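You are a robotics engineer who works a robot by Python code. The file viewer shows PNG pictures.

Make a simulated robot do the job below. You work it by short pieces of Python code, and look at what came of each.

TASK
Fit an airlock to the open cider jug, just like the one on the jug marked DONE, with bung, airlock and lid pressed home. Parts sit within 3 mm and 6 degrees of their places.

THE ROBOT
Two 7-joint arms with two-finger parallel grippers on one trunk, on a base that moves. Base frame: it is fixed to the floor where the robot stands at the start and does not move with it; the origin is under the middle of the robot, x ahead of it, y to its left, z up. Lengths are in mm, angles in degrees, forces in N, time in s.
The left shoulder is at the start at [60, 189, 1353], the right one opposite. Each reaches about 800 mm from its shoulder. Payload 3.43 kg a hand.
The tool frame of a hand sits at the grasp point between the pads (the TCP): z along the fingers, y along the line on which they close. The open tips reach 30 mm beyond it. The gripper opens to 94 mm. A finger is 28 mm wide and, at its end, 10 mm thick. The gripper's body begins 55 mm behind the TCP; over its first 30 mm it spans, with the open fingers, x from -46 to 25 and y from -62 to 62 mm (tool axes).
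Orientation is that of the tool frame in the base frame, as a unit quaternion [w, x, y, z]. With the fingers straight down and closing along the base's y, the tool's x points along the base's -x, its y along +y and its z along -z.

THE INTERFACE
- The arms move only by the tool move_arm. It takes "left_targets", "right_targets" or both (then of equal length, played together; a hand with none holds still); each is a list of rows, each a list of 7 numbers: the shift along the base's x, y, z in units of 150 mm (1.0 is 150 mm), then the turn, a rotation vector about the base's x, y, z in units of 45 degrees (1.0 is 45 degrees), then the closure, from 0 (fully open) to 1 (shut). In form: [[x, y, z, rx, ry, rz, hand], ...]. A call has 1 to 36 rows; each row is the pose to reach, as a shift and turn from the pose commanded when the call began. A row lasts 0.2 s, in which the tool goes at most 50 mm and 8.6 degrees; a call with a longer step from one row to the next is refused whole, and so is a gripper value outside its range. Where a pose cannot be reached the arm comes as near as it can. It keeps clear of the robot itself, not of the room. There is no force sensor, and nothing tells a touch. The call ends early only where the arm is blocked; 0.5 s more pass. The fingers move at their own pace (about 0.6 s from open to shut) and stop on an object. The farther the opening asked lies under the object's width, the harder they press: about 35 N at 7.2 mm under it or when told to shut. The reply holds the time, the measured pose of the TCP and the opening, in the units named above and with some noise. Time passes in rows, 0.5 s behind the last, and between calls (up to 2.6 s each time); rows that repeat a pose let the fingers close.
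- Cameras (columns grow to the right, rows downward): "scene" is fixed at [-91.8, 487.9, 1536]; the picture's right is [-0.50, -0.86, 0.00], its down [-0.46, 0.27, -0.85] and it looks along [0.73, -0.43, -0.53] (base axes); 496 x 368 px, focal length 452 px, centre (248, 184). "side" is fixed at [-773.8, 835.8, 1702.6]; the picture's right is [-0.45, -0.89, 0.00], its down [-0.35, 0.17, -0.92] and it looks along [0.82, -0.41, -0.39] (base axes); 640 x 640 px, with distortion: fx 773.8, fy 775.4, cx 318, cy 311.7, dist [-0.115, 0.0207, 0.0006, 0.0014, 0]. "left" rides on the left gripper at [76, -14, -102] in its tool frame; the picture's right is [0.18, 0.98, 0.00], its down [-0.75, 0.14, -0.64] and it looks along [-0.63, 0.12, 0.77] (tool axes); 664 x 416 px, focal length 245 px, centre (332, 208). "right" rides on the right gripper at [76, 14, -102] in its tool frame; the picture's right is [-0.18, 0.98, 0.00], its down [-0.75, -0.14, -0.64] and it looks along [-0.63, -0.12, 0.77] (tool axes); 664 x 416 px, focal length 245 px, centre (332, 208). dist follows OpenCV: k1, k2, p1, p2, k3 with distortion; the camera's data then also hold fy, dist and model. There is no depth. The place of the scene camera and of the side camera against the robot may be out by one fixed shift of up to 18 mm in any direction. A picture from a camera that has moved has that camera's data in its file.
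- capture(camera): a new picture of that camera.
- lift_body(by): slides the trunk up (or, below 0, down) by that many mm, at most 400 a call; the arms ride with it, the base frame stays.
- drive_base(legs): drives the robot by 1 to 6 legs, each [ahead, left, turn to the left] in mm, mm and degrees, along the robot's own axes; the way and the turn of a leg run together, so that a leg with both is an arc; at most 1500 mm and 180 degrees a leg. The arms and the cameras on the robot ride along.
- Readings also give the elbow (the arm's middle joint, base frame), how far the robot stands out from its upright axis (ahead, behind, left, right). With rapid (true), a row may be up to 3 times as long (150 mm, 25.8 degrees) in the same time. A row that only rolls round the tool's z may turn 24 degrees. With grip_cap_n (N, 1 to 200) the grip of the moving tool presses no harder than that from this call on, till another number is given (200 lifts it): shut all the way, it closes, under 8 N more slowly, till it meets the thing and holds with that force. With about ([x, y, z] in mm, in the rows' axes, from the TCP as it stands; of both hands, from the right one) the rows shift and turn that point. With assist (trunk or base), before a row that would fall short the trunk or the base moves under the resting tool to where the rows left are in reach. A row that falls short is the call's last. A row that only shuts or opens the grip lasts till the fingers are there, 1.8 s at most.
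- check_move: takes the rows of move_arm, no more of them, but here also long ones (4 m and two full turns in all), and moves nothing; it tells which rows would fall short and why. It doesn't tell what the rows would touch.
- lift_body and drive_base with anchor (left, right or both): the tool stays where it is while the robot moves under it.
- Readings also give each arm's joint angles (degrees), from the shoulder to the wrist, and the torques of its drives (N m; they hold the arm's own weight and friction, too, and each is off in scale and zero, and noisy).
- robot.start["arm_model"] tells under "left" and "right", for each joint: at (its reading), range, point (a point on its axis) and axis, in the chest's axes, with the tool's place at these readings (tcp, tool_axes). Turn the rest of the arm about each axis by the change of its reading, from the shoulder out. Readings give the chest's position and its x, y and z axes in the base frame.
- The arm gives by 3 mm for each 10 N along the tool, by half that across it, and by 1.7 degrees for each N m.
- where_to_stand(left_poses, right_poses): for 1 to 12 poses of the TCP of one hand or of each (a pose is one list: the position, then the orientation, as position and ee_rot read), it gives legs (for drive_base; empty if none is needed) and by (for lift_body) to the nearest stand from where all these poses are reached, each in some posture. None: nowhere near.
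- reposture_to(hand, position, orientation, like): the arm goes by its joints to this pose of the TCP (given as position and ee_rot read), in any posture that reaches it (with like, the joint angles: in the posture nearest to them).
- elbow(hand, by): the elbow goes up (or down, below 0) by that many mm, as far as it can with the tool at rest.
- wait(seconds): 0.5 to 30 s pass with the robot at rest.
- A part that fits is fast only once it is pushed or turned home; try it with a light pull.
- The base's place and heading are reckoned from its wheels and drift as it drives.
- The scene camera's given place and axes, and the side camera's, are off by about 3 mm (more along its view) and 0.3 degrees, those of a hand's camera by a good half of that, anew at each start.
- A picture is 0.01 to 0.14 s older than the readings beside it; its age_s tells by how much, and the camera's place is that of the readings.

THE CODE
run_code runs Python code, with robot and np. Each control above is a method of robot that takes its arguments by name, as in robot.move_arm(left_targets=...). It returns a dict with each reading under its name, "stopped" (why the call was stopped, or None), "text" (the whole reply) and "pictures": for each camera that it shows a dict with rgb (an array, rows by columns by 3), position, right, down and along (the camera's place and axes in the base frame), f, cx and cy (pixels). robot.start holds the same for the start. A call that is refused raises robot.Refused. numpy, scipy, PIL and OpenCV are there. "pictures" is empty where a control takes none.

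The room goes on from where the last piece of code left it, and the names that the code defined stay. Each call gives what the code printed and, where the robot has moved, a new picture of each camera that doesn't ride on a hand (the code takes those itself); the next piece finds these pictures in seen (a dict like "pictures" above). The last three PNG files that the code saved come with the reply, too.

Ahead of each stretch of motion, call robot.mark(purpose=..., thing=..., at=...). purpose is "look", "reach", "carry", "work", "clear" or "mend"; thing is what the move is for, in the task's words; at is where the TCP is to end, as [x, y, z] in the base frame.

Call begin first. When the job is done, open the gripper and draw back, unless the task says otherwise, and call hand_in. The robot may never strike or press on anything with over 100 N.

Request:
begin()

```text
The code runs in /workdir/runs/start0.
time_s: 0.0
left_position: [327.5, 428.7, 1215.5]
left_ee_rot: [0.0, 0.001, 1.0, -0.001]
left_gripper_width: 94.3
left_joint angles: [41.9, 22.2, 7.8, 113.7, 0.0, 36.3, -41.9]
left_joint torques: [1.58, -11.41, -7.96, -1.83, 0.1, 0.03, 0.03]
left_elbow: [186.4, 301.6, 1620.1]
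right_position: [350.5, -21.6, 1239.5]
right_ee_rot: [-0.001, 0.0, 1.0, -0.001]
right_gripper_width: 93.7
right_joint angles: [-29.8, 18.6, 2.3, 121.4, 0.0, 37.6, 29.8]
right_joint torques: [0.0, -12.07, -8.72, -2.5, 0.05, -0.12, 0.03]
right_elbow: [179.7, -118.8, 1639.1]
trunk travel left (down, up): [-925.0, 65.0]
robot x, y, heading: [-0.2, 0.5, -0.1]
stands out: [404.0, 230.0, 491.0, 277.0]
chest position: [1.7, 1.3, 1352.3]
chest axes: [[1.0, 0.0, -0.0011], [0.0, 1.0, -0.0012], [0.0011, 0.0012, 1.0]]
at 0 s; pictures: scene, side
```

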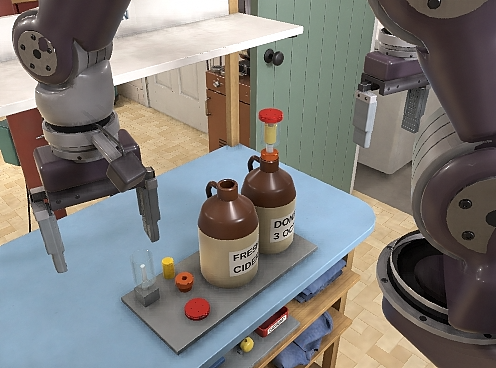

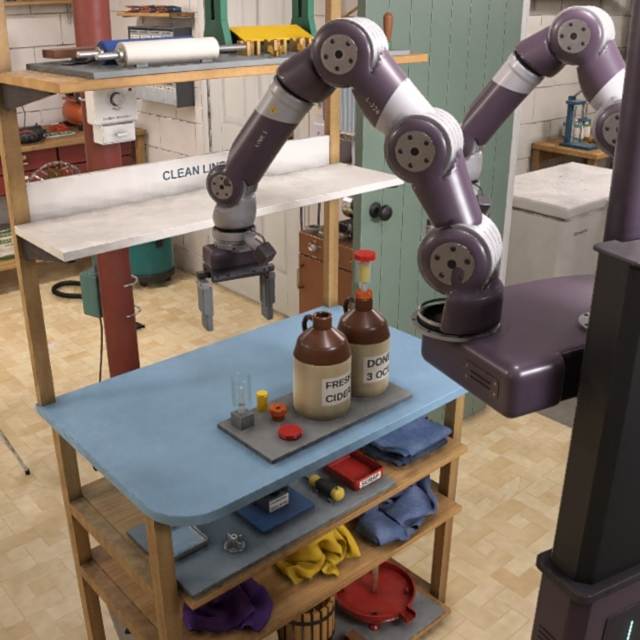

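```python
import cv2, json
from PIL import Image
print(robot.start.keys())
for k,v in robot.start.items():
    if k!='pictures' and k!='text': print(k, v)
P=robot.start['pictures']
for k,v in P.items():
    print(k,{a:b for a,b in v.items() if a!='rgb'})
def crop(p,x0,y0,x1,y1,s,name):
    im=Image.fromarray(p['rgb'][y0:y1,x0:x1]).resize(((x1-x0)*s,(y1-y0)*s),Image.BICUBIC); im.save(name)
crop(P['scene'],110,95,330,365,5,'a.png')
crop(P['side'],205,235,425,475,5,'b.png')
L=robot.capture(camera='left'); R=robot.capture(camera='right')
print(L.keys())
l=L['pictures']['left']; r=R['pictures']['right']
Image.fromarray(np.vstack([l['rgb'],r['rgb']])).resize((1328,1664),Image.BICUBIC).save('c.png')
```

```text
dict_keys(['stopped', 'text', 'time_s', 'left_position', 'left_ee_rot', 'left_gripper_width', 'left_joint angles', 'left_joint torques', 'left_elbow', 'right_position', 'right_ee_rot', 'right_gripper_width', 'right_joint angles', 'right_joint torques', 'right_elbow', 'trunk travel left (down, up)', 'robot x, y, heading', 'stands out', 'chest position', 'chest axes', 'pictures', 'arm_model'])
stopped None
time_s 0.0
left_position [327.5, 428.7, 1215.5]
left_ee_rot [0.0, 0.001, 1.0, -0.001]
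left_gripper_width 94.3
left_joint angles [41.9, 22.2, 7.8, 113.7, 0.0, 36.3, -41.9]
left_joint torques [1.58, -11.41, -7.96, -1.83, 0.1, 0.03, 0.03]
left_elbow [186.4, 301.6, 1620.1]
right_position [350.5, -21.6, 1239.5]
right_ee_rot [-0.001, 0.0, 1.0, -0.001]
right_gripper_width 93.7
right_joint angles [-29.8, 18.6, 2.3, 121.4, 0.0, 37.6, 29.8]
right_joint torques [0.0, -12.07, -8.72, -2.5, 0.05, -0.12, 0.03]
right_elbow [179.7, -118.8, 1639.1]
trunk travel left (down, up) [-925.0, 65.0]
robot x, y, heading [-0.2, 0.5, -0.1]
stands out [404.0, 230.0, 491.0, 277.0]
chest position [1.7, 1.3, 1352.3]
chest axes [[1.0, 0.0, -0.0011], [0.0, 1.0, -0.0012], [0.0011, 0.0012, 1.0]]
arm_model {'left': {'at': [41.85, 22.23, 7.79, 113.7, 0.05, 36.27, -41.91], 'range': [[-129.0, 129.0], [-18.0, 155.0], [-26.0, 95.0], [2.0, 147.0], [-164.0, 164.0], [-115.0, 55.0], [-172.0, 172.0]], 'point': [[58.6, 187.4, -99.3], [58.5, 187.3, 0.7], [103.1, 227.2, 147.7], [184.5, 300.1, 268.0], [243.5, 353.0, 218.9], [324.7, 425.7, 70.8], [324.8, 425.8, 0.8]], 'axis': [[-0.0011, -0.0012, 1.0], [-0.6672, 0.7448, 0.0001], [-0.6672, 0.7448, 0.0001], [-0.6672, 0.7448, 0.0001], [-0.4416, -0.3957, 0.8052], [-0.6678, 0.7444, -0.0004], [-0.0015, -0.0009, 1.0]], 'slides': [False, False, False, False, False, False, False], 'tcp': [325.0, 425.9, -134.2], 'tool_axes': [[-1.0, 0.0002, -0.0015], [0.0002, 1.0, 0.0009], [0.0015, 0.0009, -1.0]]}, 'right': {'at': [-29.84, 18.62, 2.32, 121.44, -0.01, 37.6, 29.85], 'range': [[-129.0, 129.0], [-18.0, 155.0], [-26.0, 95.0], [2.0, 147.0], [-164.0, 164.0], [-115.0, 55.0], [-172.0, 172.0]], 'point': [[58.6, -190.3, -99.8], [58.5, -190.4, 0.2], [102.3, -165.3, 150.8], [179.5, -121.1, 286.8], [249.2, -81.1, 239.5], [346.7, -25.1, 94.0], [346.8, -25.0, 24.0]], 'axis': [[0.0011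, 0.0012, -1.0], [-0.4976, 0.8674, 0.0005], [-0.4976, 0.8674, 0.0005], [-0.4976, 0.8674, 0.0005], [0.5302, 0.3046, -0.7913], [-0.4978, 0.8673, 0.0003], [0.0013, 0.0011, -1.0]], 'slides': [False, False, False, False, False, False, False], 'tcp': [347.0, -24.9, -111.0], 'tool_axes': [[-1.0, -0.0001, -0.0013], [-0.0001, 1.0, 0.0011], [0.0013, 0.0011, -1.0]]}}
scene {'position': array([ -91.8,  487.9, 1536. ]), 'right': array([-0.5024, -0.8647,  0.    ]), 'down': array([-0.4576,  0.2659, -0.8485]), 'along': array([ 0.7336, -0.4262, -0.5292]), 'f': 452.5, 'cx': 248.0, 'cy': 184.0, 'age_s': 0.088}
right {'position': array([ 273.3,   -7.5, 1342.1]), 'right': array([ 0.1834,  0.983 , -0.0014]), 'down': array([ 0.7551, -0.1399,  0.6405]), 'along': array([ 0.6295, -0.1185, -0.7679]), 'f': 245.1, 'cx': 332.0, 'cy': 208.0, 'age_s': 0.021}
left {'position': array([ 251.7,  414.5, 1319.6]), 'right': array([-0.1829,  0.9831, -0.002 ]), 'down': array([0.7551, 0.1418, 0.6402]), 'along': array([ 0.6296,  0.1155, -0.7682]), 'f': 245.1, 'cx': 332.0, 'cy': 208.0, 'age_s': 0.044}
side {'position': array([-773.8,  835.8, 1702.6]), 'right': array([-0.4481, -0.894 ,  0.    ]), 'down': array([-0.3454,  0.1731, -0.9223]), 'along': array([ 0.8246, -0.4133, -0.3864]), 'f': 773.8, 'cx': 318.0, 'cy': 311.7, 'fy': 775.4, 'dist': array([-0.115 ,  0.0207,  0.0006,  0.0014,  0.    ]), 'model': 'radial', 'age_s': 0.052}
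dict_keys(['stopped', 'text', 'taken', 'pictures'])
at 0 s; pictures: a.png, b.png, c.png
```

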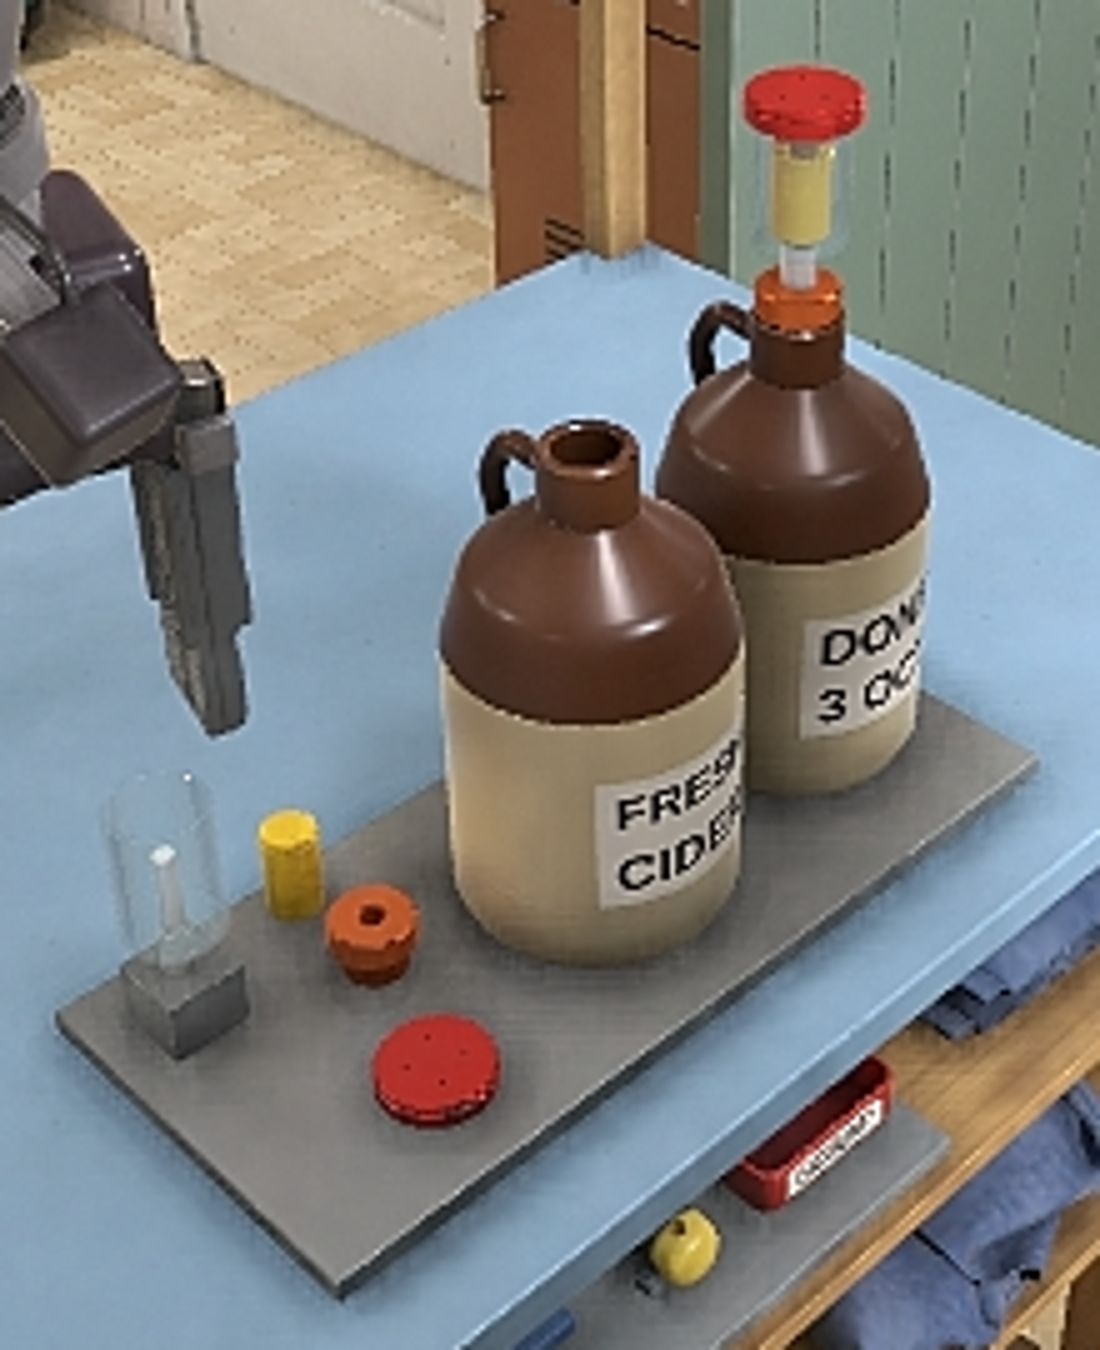

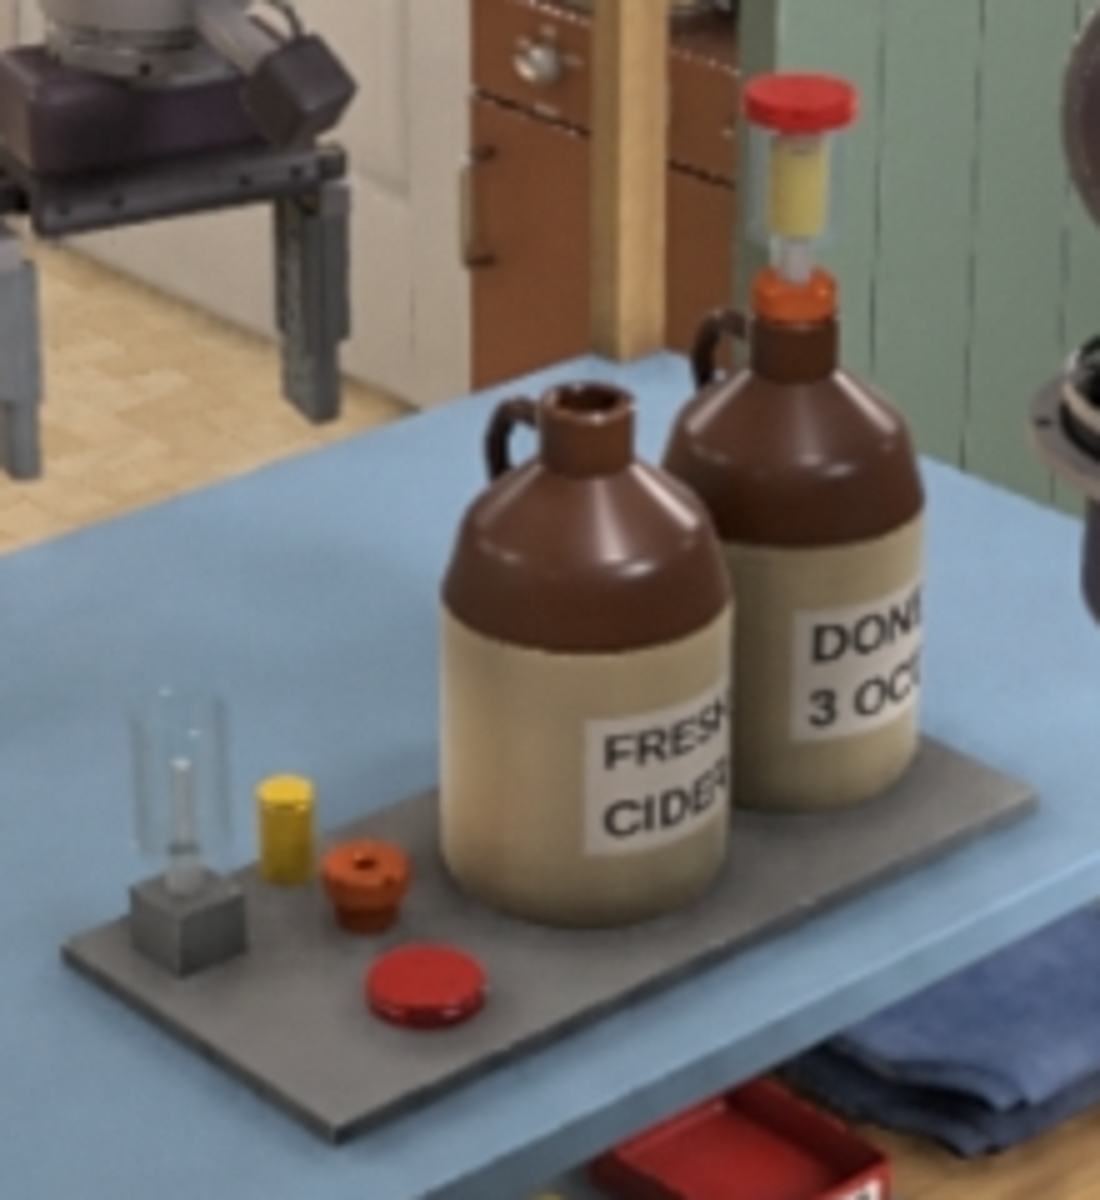

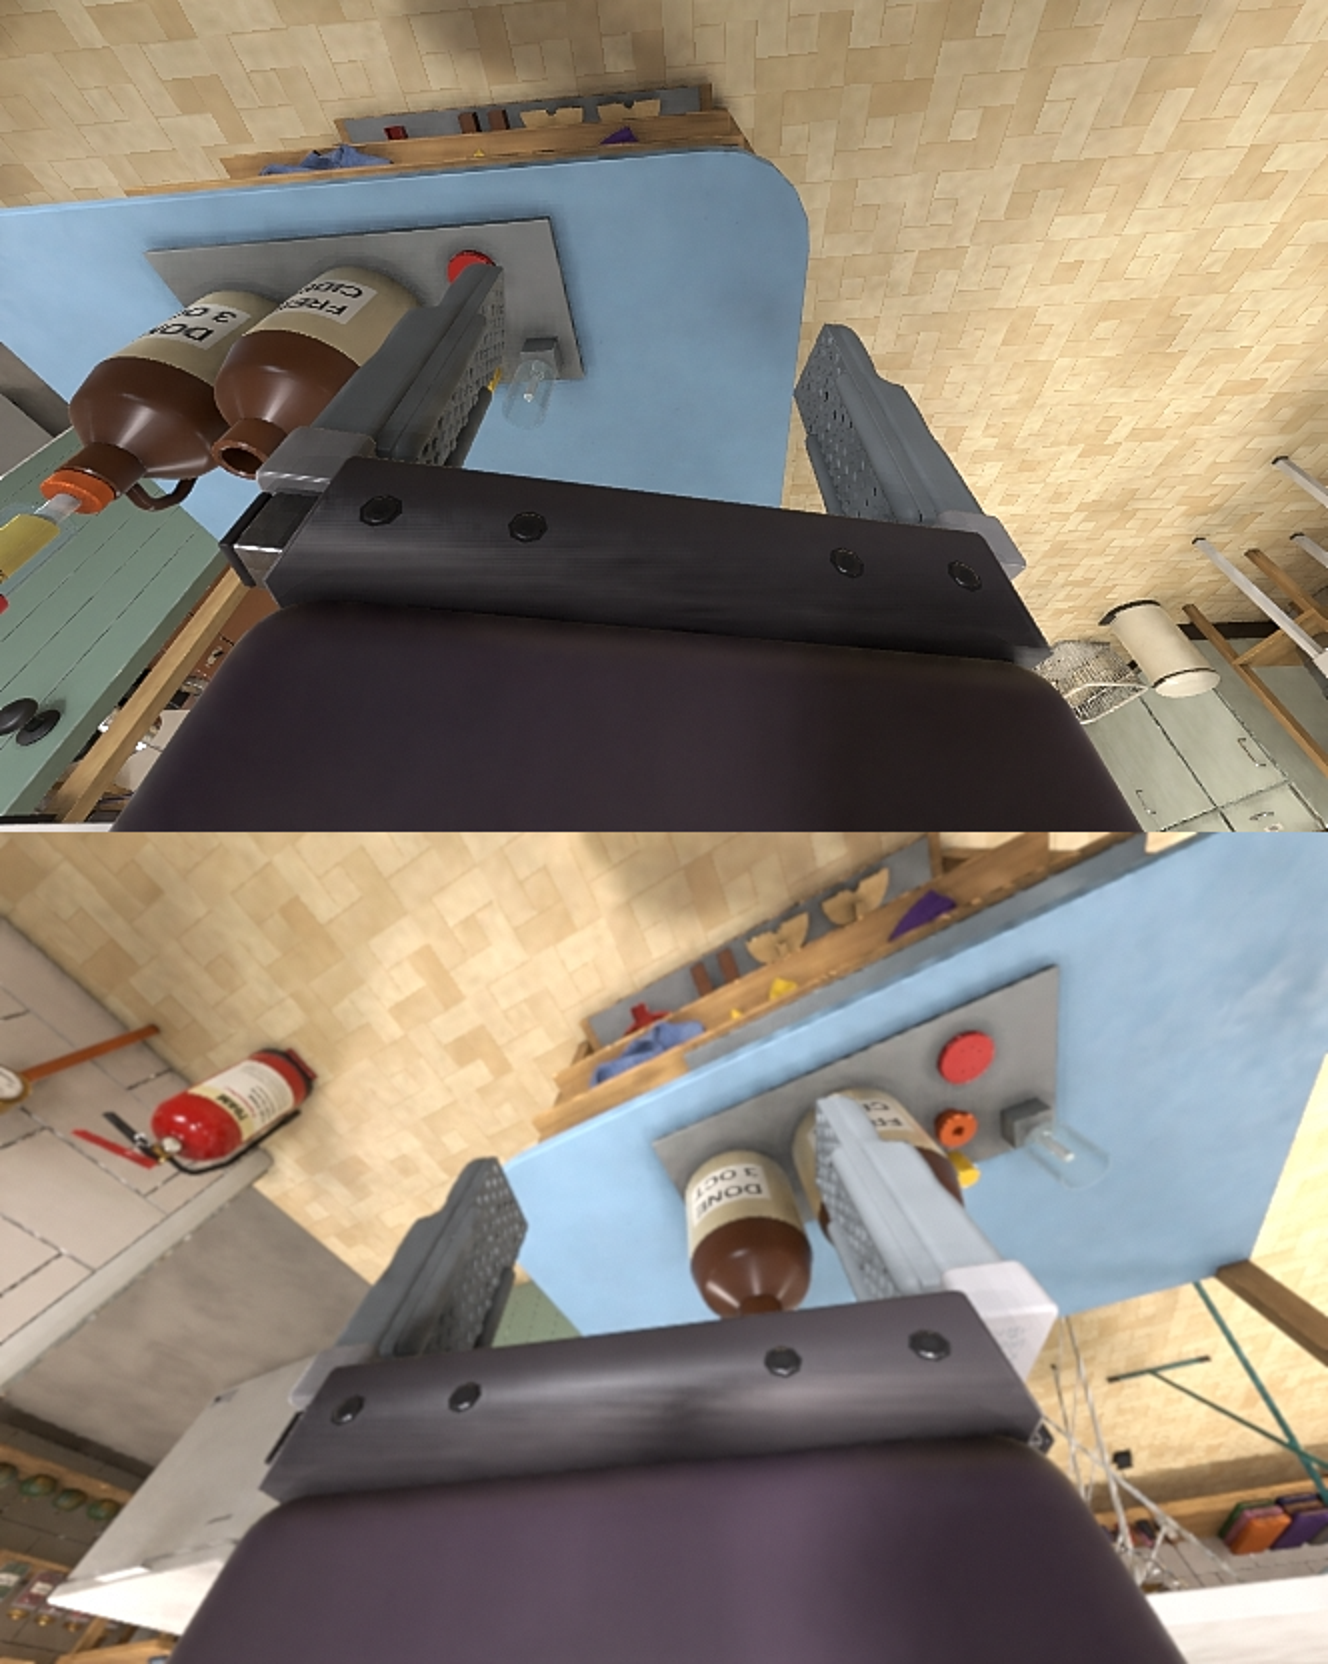

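```python
from scipy.spatial.transform import Rotation as Rot
from scipy.optimize import least_squares
np.set_printoptions(precision=2,suppress=True,linewidth=150)
def avgcap(cam,n=6):
    ps=[robot.capture(camera=cam)['pictures'][cam] for i in range(n)]
    p=dict(ps[-1]); p['rgb']=np.mean([q['rgb'].astype(float) for q in ps],0).round().astype(np.uint8)
    for k in ['position','right','down','along']: p[k]=np.mean([q[k] for q in ps],0)
    return p
V0={c:avgcap(c) for c in ['scene','side','left','right']}
for k,v in V0.items(): print(k,{a:b for a,b in v.items() if a!='rgb'})
from PIL import ImageDraw
def gcrop(p,x0,y0,x1,y1,s,name=None,step=10,pts=None,lines=None,gain=1):
    a=np.clip(p['rgb'][y0:y1,x0:x1].astype(float)*gain,0,255).astype(np.uint8)
    im=Image.fromarray(a).resize(((x1-x0)*s,(y1-y0)*s),Image.BICUBIC)
    d=ImageDraw.Draw(im)
    # continuous coords: pixel i spans [i,i+1)
    if step:
        for x in range((x0//step+1)*step,x1,step):
            d.line([((x-x0)*s,0),((x-x0)*s,8)],fill=(255,255,0)); d.text(((x-x0)*s+2,8),str(x),fill=(255,255,0))
        for y in range((y0//step+1)*step,y1,step):
            d.line([(0,(y-y0)*s),(8,(y-y0)*s)],fill=(255,255,0)); d.text((10,(y-y0)*s-5),str(y),fill=(255,255,0))
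    if pts is not None:
        for u,v in pts:
            X,Y=(u-x0)*s,(v-y0)*s
            d.ellipse([X-1.5,Y-1.5,X+1.5,Y+1.5],fill=(0,255,0))
    if lines is not None:
        for Ln in lines:
            d.line([((u-x0)*s,(v-y0)*s) for u,v in Ln],fill=(0,255,0),width=1)
    if name: im.save(name)
    return im
gcrop(V0['left'],0,90,320,320,4,'a.png',20)
gcrop(V0['right'],310,50,570,260,5,'b.png',20)
gcrop(V0['scene'],115,235,235,365,9,'c.png',10)
```

```text
scene {'position': array([ -91.8,  487.9, 1536. ]), 'right': array([-0.5 , -0.86,  0.  ]), 'down': array([-0.46,  0.27, -0.85]), 'along': array([ 0.73, -0.43, -0.53]), 'f': 452.5, 'cx': 248.0, 'cy': 184.0, 'age_s': 0.088}
side {'position': array([-773.8,  835.8, 1702.6]), 'right': array([-0.45, -0.89,  0.  ]), 'down': array([-0.35,  0.17, -0.92]), 'along': array([ 0.82, -0.41, -0.39]), 'f': 773.8, 'cx': 318.0, 'cy': 311.7, 'fy': 775.4, 'dist': array([-0.12,  0.02,  0.  ,  0.  ,  0.  ]), 'model': 'radial', 'age_s': 0.052}
left {'position': array([ 251.7,  414.5, 1319.6]), 'right': array([-0.18,  0.98, -0.  ]), 'down': array([0.76, 0.14, 0.64]), 'along': array([ 0.63,  0.12, -0.77]), 'f': 245.1, 'cx': 332.0, 'cy': 208.0, 'age_s': 0.044}
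right {'position': array([ 273.3,   -7.5, 1342.1]), 'right': array([ 0.18,  0.98, -0.  ]), 'down': array([ 0.76, -0.14,  0.64]), 'along': array([ 0.63, -0.12, -0.77]), 'f': 245.1, 'cx': 332.0, 'cy': 208.0, 'age_s': 0.021}
at 0 s; pictures: a.png, b.png, c.png
```

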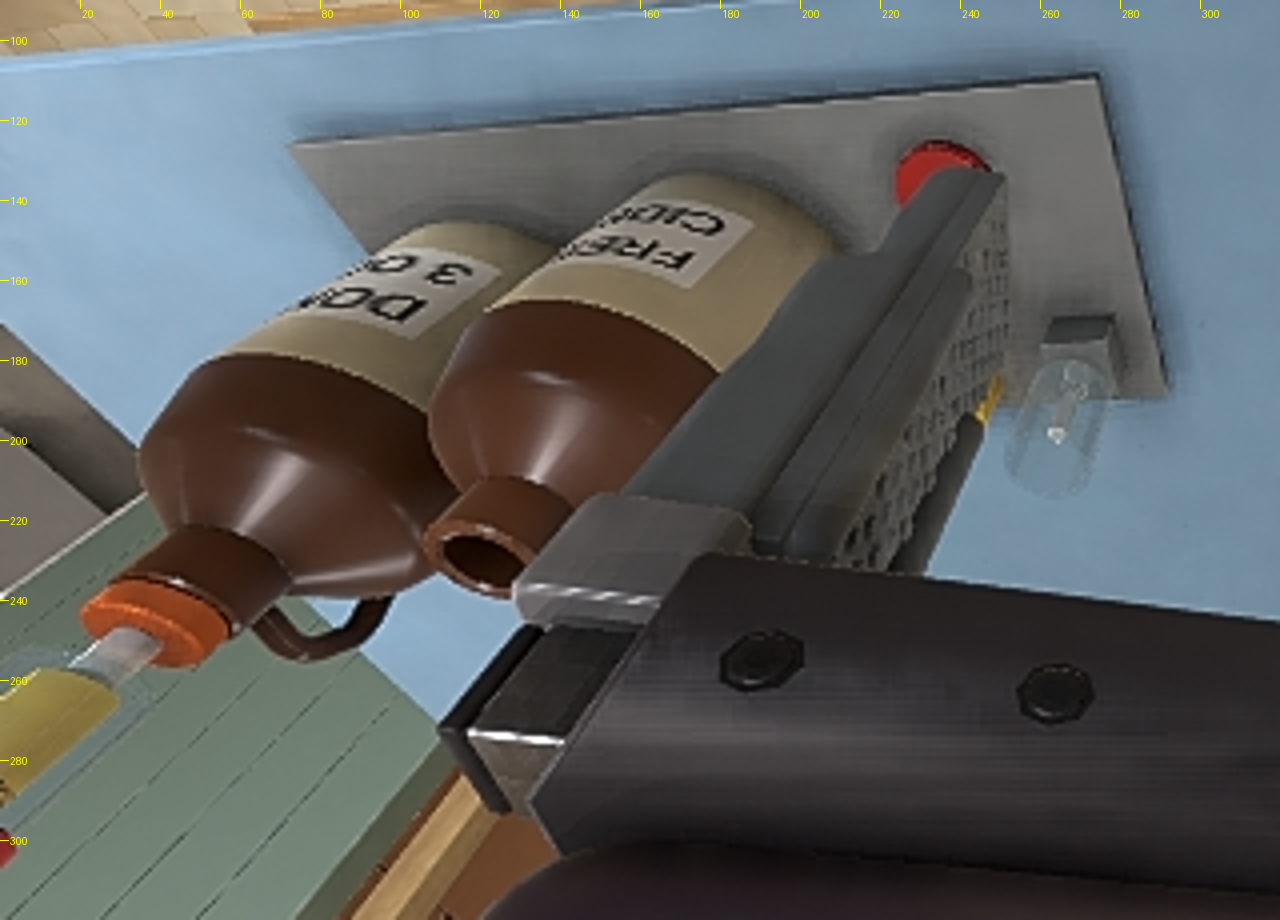

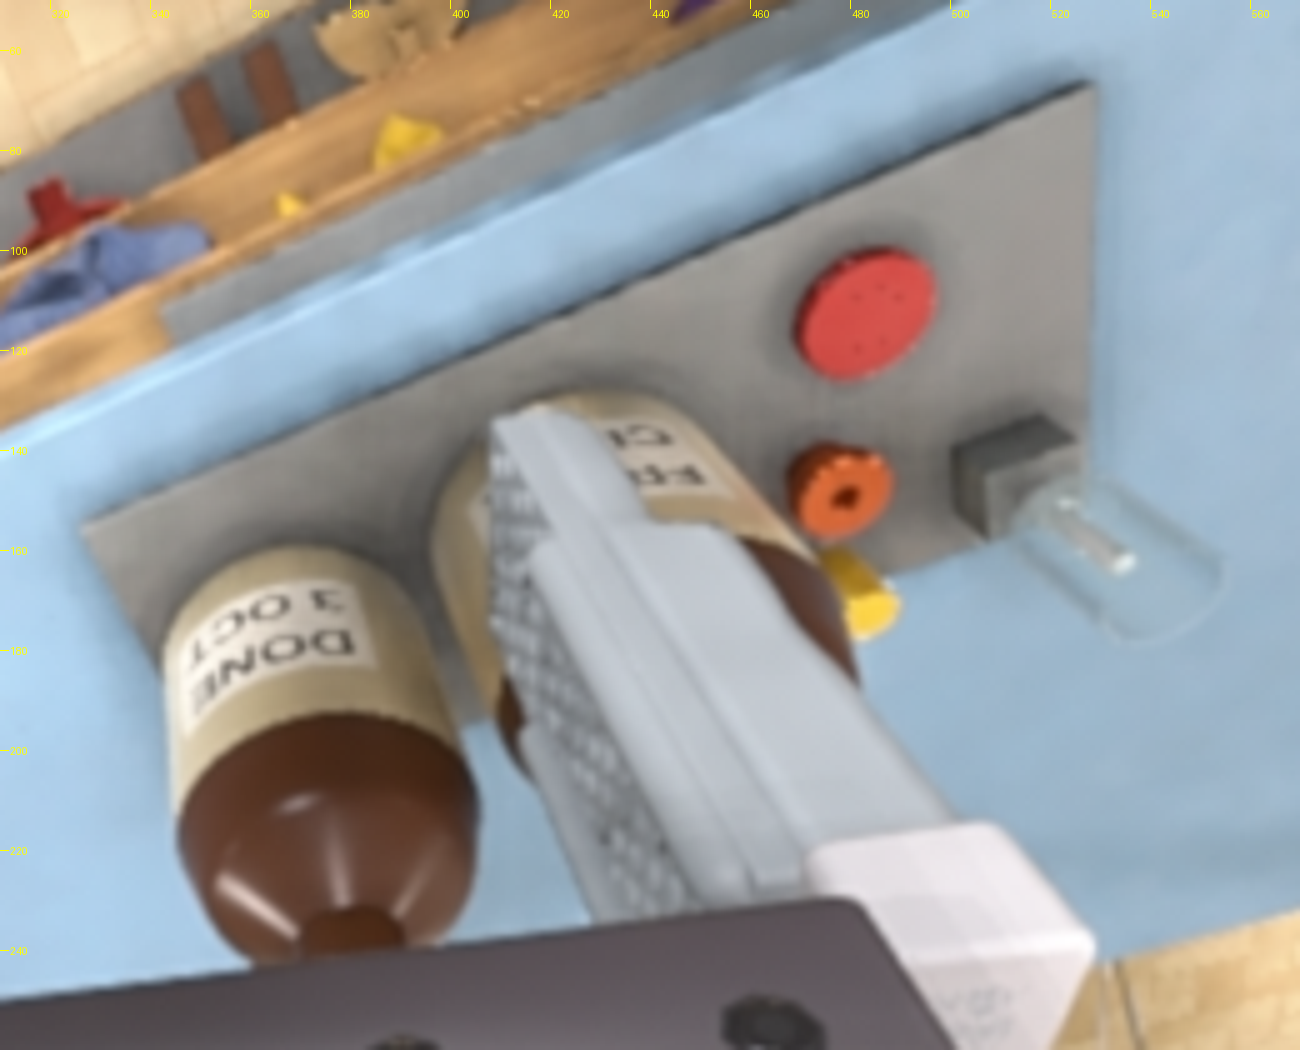

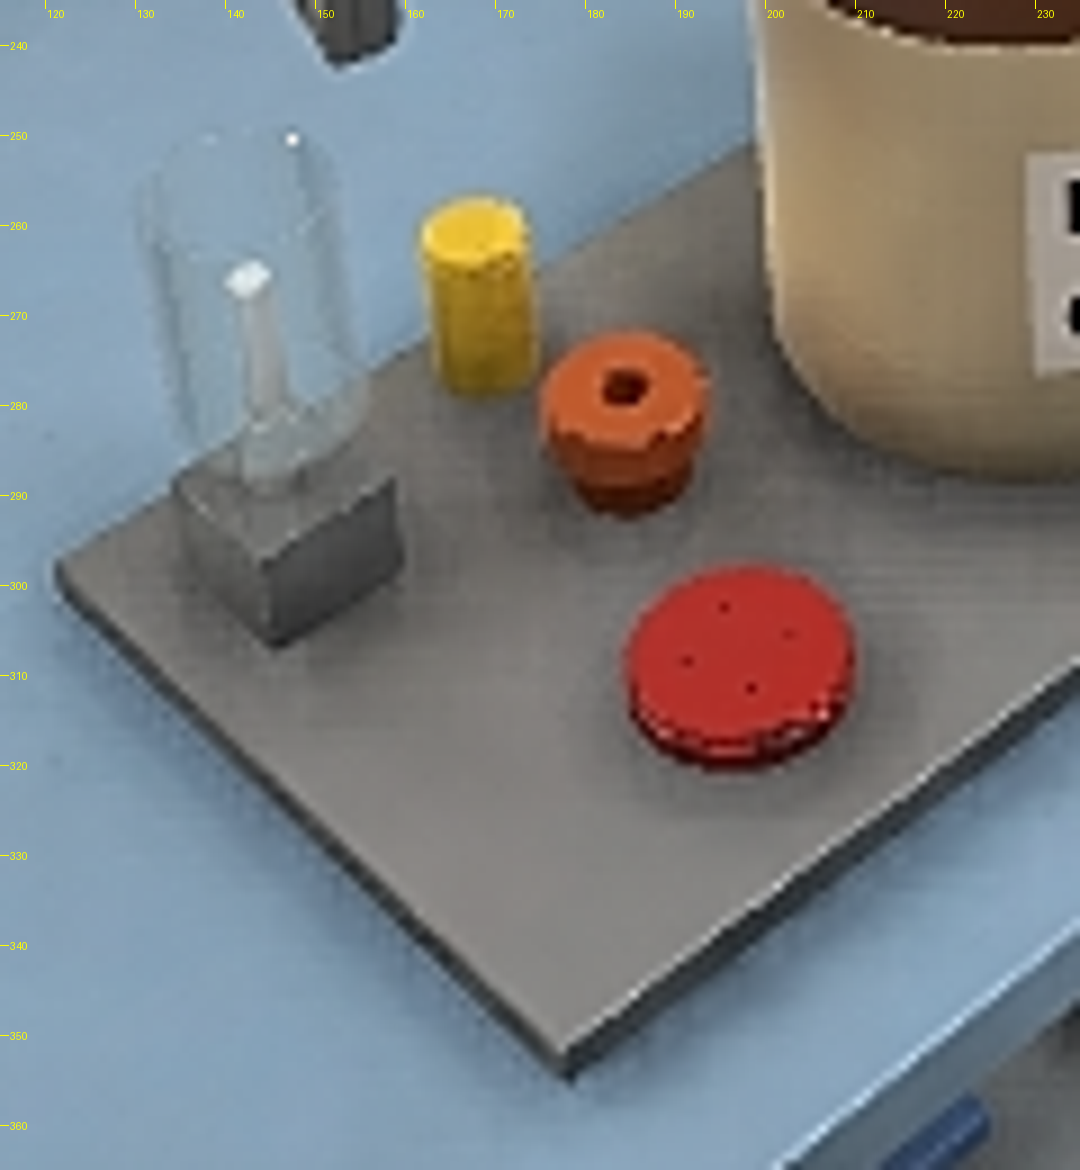

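```python
gcrop(V0['side'],210,360,330,470,10,'a.png',10)
gcrop(V0['scene'],195,100,325,260,8,'b.png',10)
gcrop(V0['side'],285,240,420,410,8,'c.png',10)
```

```text
at 0 s; pictures: a.png, b.png, c.png
```

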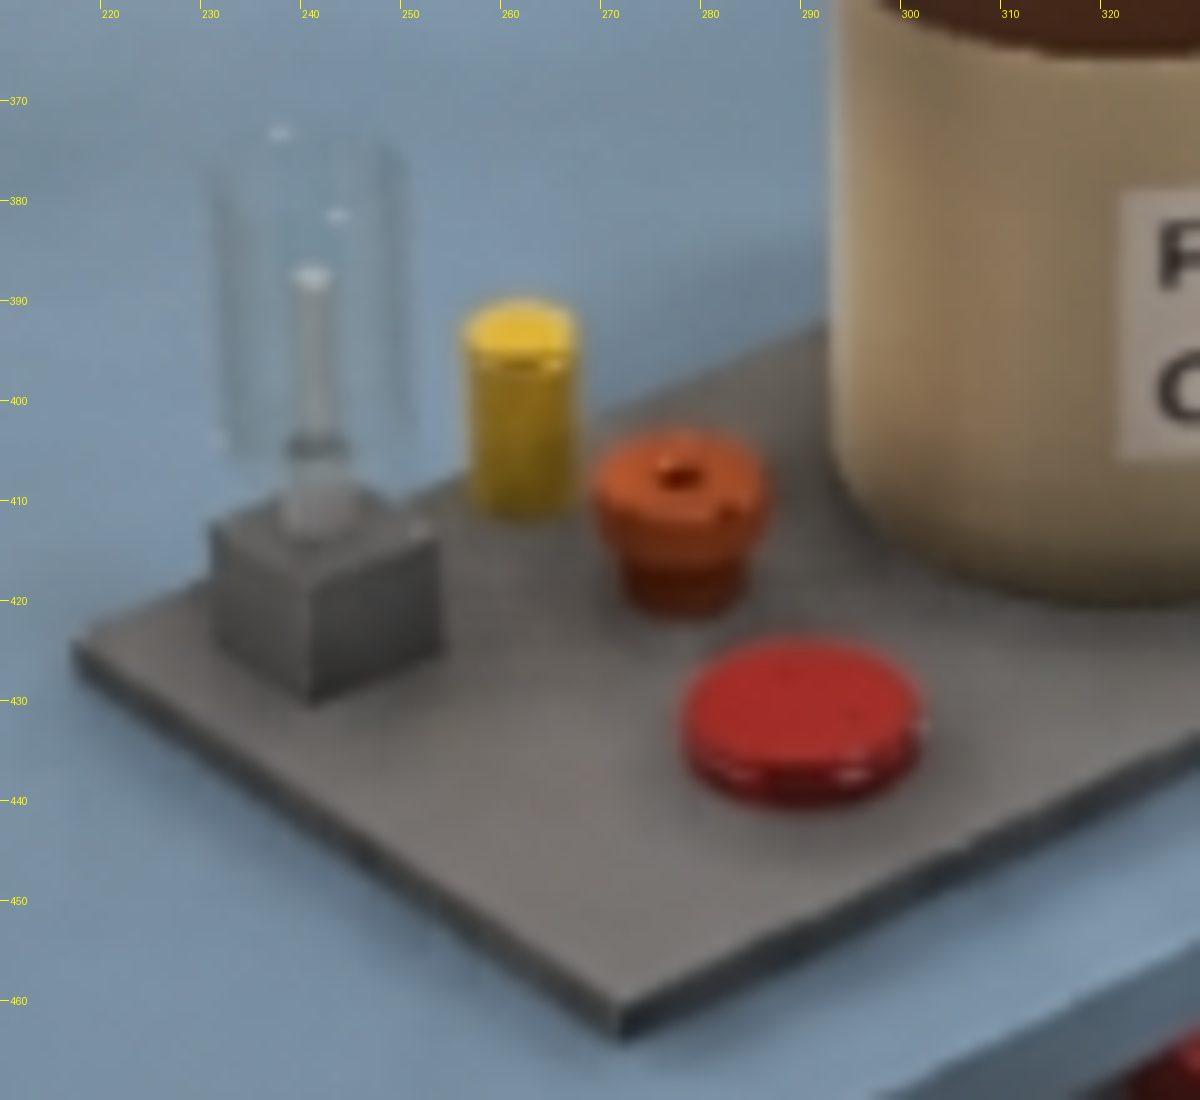

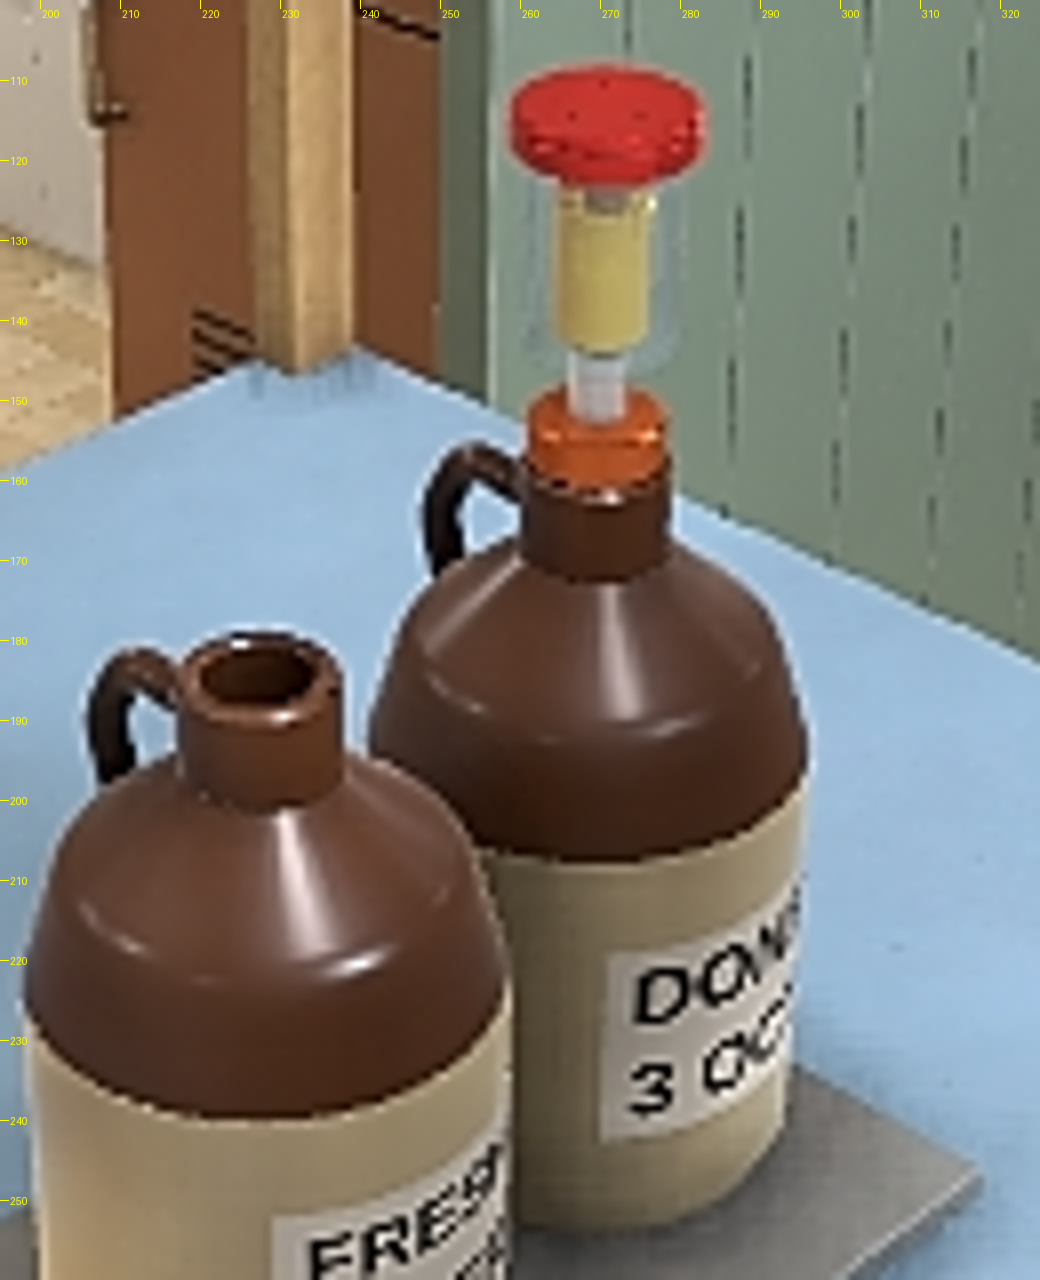

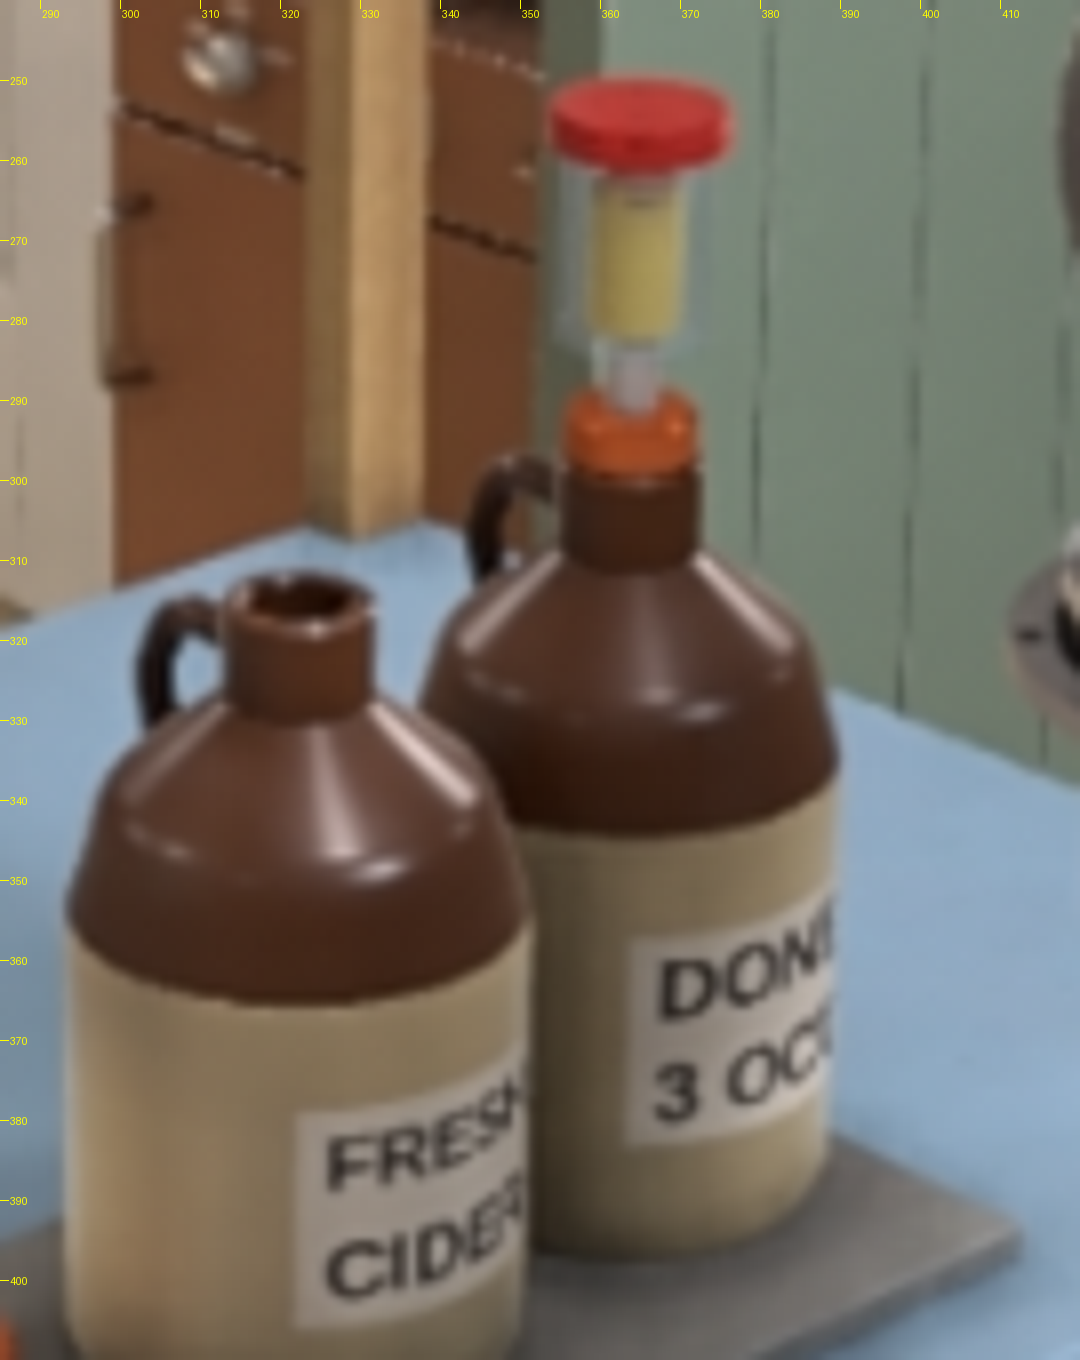

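```python
def camR(p): return np.array([p['right'],p['down'],p['along']])
def proj(p,X):
    X=np.atleast_2d(X); c=(X-p['position'])@camR(p).T
    x=c[:,0]/c[:,2]; y=c[:,1]/c[:,2]
    if 'dist' in p:
        k1,k2,p1,p2,k3=p['dist']; r2=x*x+y*y; g=1+k1*r2+k2*r2*r2+k3*r2**3
        x,y=x*g+2*p1*x*y+p2*(r2+2*x*x), y*g+p1*(r2+2*y*y)+2*p2*x*y
    return np.stack([p['cx']+p['f']*x,p['cy']+p.get('fy',p['f'])*y],1)
def adj(p,d):
    q=dict(p); q['position']=p['position']+d[:3]; Rm=Rot.from_rotvec(np.radians(d[3:6])).as_matrix()
    for k in ['right','down','along']: q[k]=Rm@p[k]
    return q
obs={
'A':dict(scene=(177.7,351.7),side=(272.1,460.5),left=(274.5,109.7),right=(528.5,67.3)),
'B':dict(scene=(121.3,297.5),side=(217.2,424.3),left=(291.5,189.3)),
'C':dict(scene=(317.5,245.8),side=(412.3,393.8),left=(72.8,126.3),right=(326.3,155.7)),
'tube':dict(scene=(142.5,266),side=(241.2,387.6),left=(264.3,198.4),right=(534.2,162.2)),
'bung':dict(scene=(184.4,277.9),side=(278,407.6),right=(479.2,149.3)),
'lid':dict(scene=(197.1,306.9),side=(290.2,430.1),right=(483.5,113.5)),
'float':dict(scene=(167.5,260.6),side=(262.1,392.8),right=(484.3,173.3)),
'mouth':dict(scene=(227.2,184.7),side=(322.2,315.2),left=(121.5,230.3)),
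'dbung':dict(scene=(269.8,151.5),side=(364,291),left=(35.5,248.5)),
'dlid':dict(scene=(270.8,112.8),side=(365,253.3)),
'blk':dict(scene=(144.5,297.8),side=(241.2,418.3),left=(277.5,175.7),right=(525,137.7)),
}
names=list(obs); cams=['scene','side','left','right']
def unpack(x):
    sh=x[:3]; D={c:x[3+6*i:9+6*i].copy() for i,c in enumerate(cams)}
    C={}
    for c in cams:
        d=D[c].copy()
        if c in('scene','side'): d[:3]+=sh
        C[c]=adj(V0[c],d)
    return sh,D,C,x[27:].reshape(-1,3)
def res(x):
    sh,D,C,X=unpack(x); r=list(sh/10)
    for c in cams:
        s=1 if c in('scene','side') else 0.6
        r+=list(D[c][:3]/(2.5*s))+list(D[c][3:]/(0.25*s))
    for n,Xi in zip(names,X):
        for c,uv in obs[n].items(): r+=list((proj(C[c],Xi)[0]-uv)/0.5)
    r+= [(X[0,2]-X[1,2])/0.5,(X[0,2]-X[2,2])/0.5]
    return np.array(r)
x0=np.r_[np.zeros(27),np.tile([450,200,900.],len(names))]
s=least_squares(res,x0); sh,D,C0,X=unpack(s.x)
print(s.cost,sh,D)
for n,Xi in zip(names,X): print(n,Xi,{c:(proj(C0[c],Xi)[0]-uv).round(1).tolist() for c,uv in obs[n].items()})
PT=dict(zip(names,X))
```

```text
12.159482459047158 [-7.45  2.26 -7.51] {'scene': array([-0.74,  0.33, -0.12,  0.21,  0.15, -0.06]), 'side': array([ 0.27, -0.19, -0.35, -0.07, -0.09, -0.05]), 'left': array([ 0.01,  0.09, -0.73,  0.02,  0.03,  0.05]), 'right': array([ 0.16, -0.14,  0.9 ,  0.04, -0.05, -0.02])}
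A [429.33 332.47 827.75] {'scene': [0.0, 0.2], 'side': [-0.1, 0.0], 'left': [-0.1, 0.3], 'right': [-0.2, -0.2]}
B [612.92 381.59 827.6 ] {'scene': [0.1, 0.0], 'side': [0.2, -0.6], 'left': [0.5, -0.2]}
C [538.23 -71.38 827.79] {'scene': [-0.0, 0.4], 'side': [0.1, -0.3], 'left': [0.2, 0.0], 'right': [-0.2, -0.0]}
tube [578.77 334.86 920.69] {'scene': [0.4, -0.1], 'side': [0.3, 0.3], 'left': [0.4, 0.3], 'right': [0.1, 0.2]}
bung [566.77 257.24 860.32] {'scene': [-0.1, 0.3], 'side': [0.1, -0.2], 'right': [-0.1, 0.0]}
lid [497.25 260.92 842.  ] {'scene': [0.2, 0.1], 'side': [-0.1, 0.0], 'right': [0.1, 0.1]}
float [620.85 271.84 873.79] {'scene': [-0.1, -0.1], 'side': [-0.2, -0.2], 'right': [-0.2, -0.3]}
mouth [ 569.8   148.76 1054.96] {'scene': [-0.1, -0.3], 'side': [0.1, 0.0], 'left': [0.1, -0.2]}
dbung [ 621.32   17.42 1068.86] {'scene': [-0.1, -0.0], 'side': [0.0, 0.3], 'left': [-0.1, 0.1]}
dlid [ 620.33   17.83 1158.77] {'scene': [0.0, -0.0], 'side': [-0.0, 0.0]}
blk [558.26 347.24 859.24] {'scene': [-0.3, -0.4], 'side': [-0.4, 0.7], 'left': [-1.0, -0.6], 'right': [0.4, 0.3]}
at 0 s; pictures: none, as the robot has not moved
```

```python
def circ(c,r,z=None,n=48,R=None):
    t=np.linspace(0,2*np.pi,n+1); P=np.stack([r*np.cos(t),r*np.sin(t),0*t],1)
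    if R is not None: P=P@R.T
    c=np.array(c,float)
    if z is not None: c=np.r_[c[:2],z]
    return P+c
def show(p,box,s,circs,name=None,gain=1,side=True):
    a=gcrop(p,*box,s,None,10,gain=gain)
    b=gcrop(p,*box,s,None,10,pts=np.vstack([proj(p,c) for c in circs]),gain=gain) if len(circs) else a
    if side:
        im=Image.new('RGB',(a.width*2,a.height)); im.paste(a,(0,0)); im.paste(b,(a.width,0))
    else: im=b
    if name: im.save(name)
    return im
T=PT['tube'];B=PT['bung'];Ld=PT['lid'];F=PT['float'];M=PT['mouth'];DB=PT['dbung']
cs=[circ(T,21,945,24),circ(T,21,880,24),circ(T,4,920.7,8),circ(T,7,859.5,12),circ(B,19.5,860.3,24),circ(B,19.5,846,24),circ(B,14,828,24),circ(B,5,860.3,10),circ(Ld,25.3,842,24),circ(Ld,25.3,828,24),circ(F,12.4,873.8,16),circ(F,12.4,828,16)]
show(C0['scene'],(122,242,215,325),9,cs,'a.png')
show(C0['side'],(222,365,308,445),10,cs,'b.png')
show(C0['right'],(460,90,562,185),8,cs,'c.png')
```

```text
at 0 s; pictures: a.png, b.png, c.png
```

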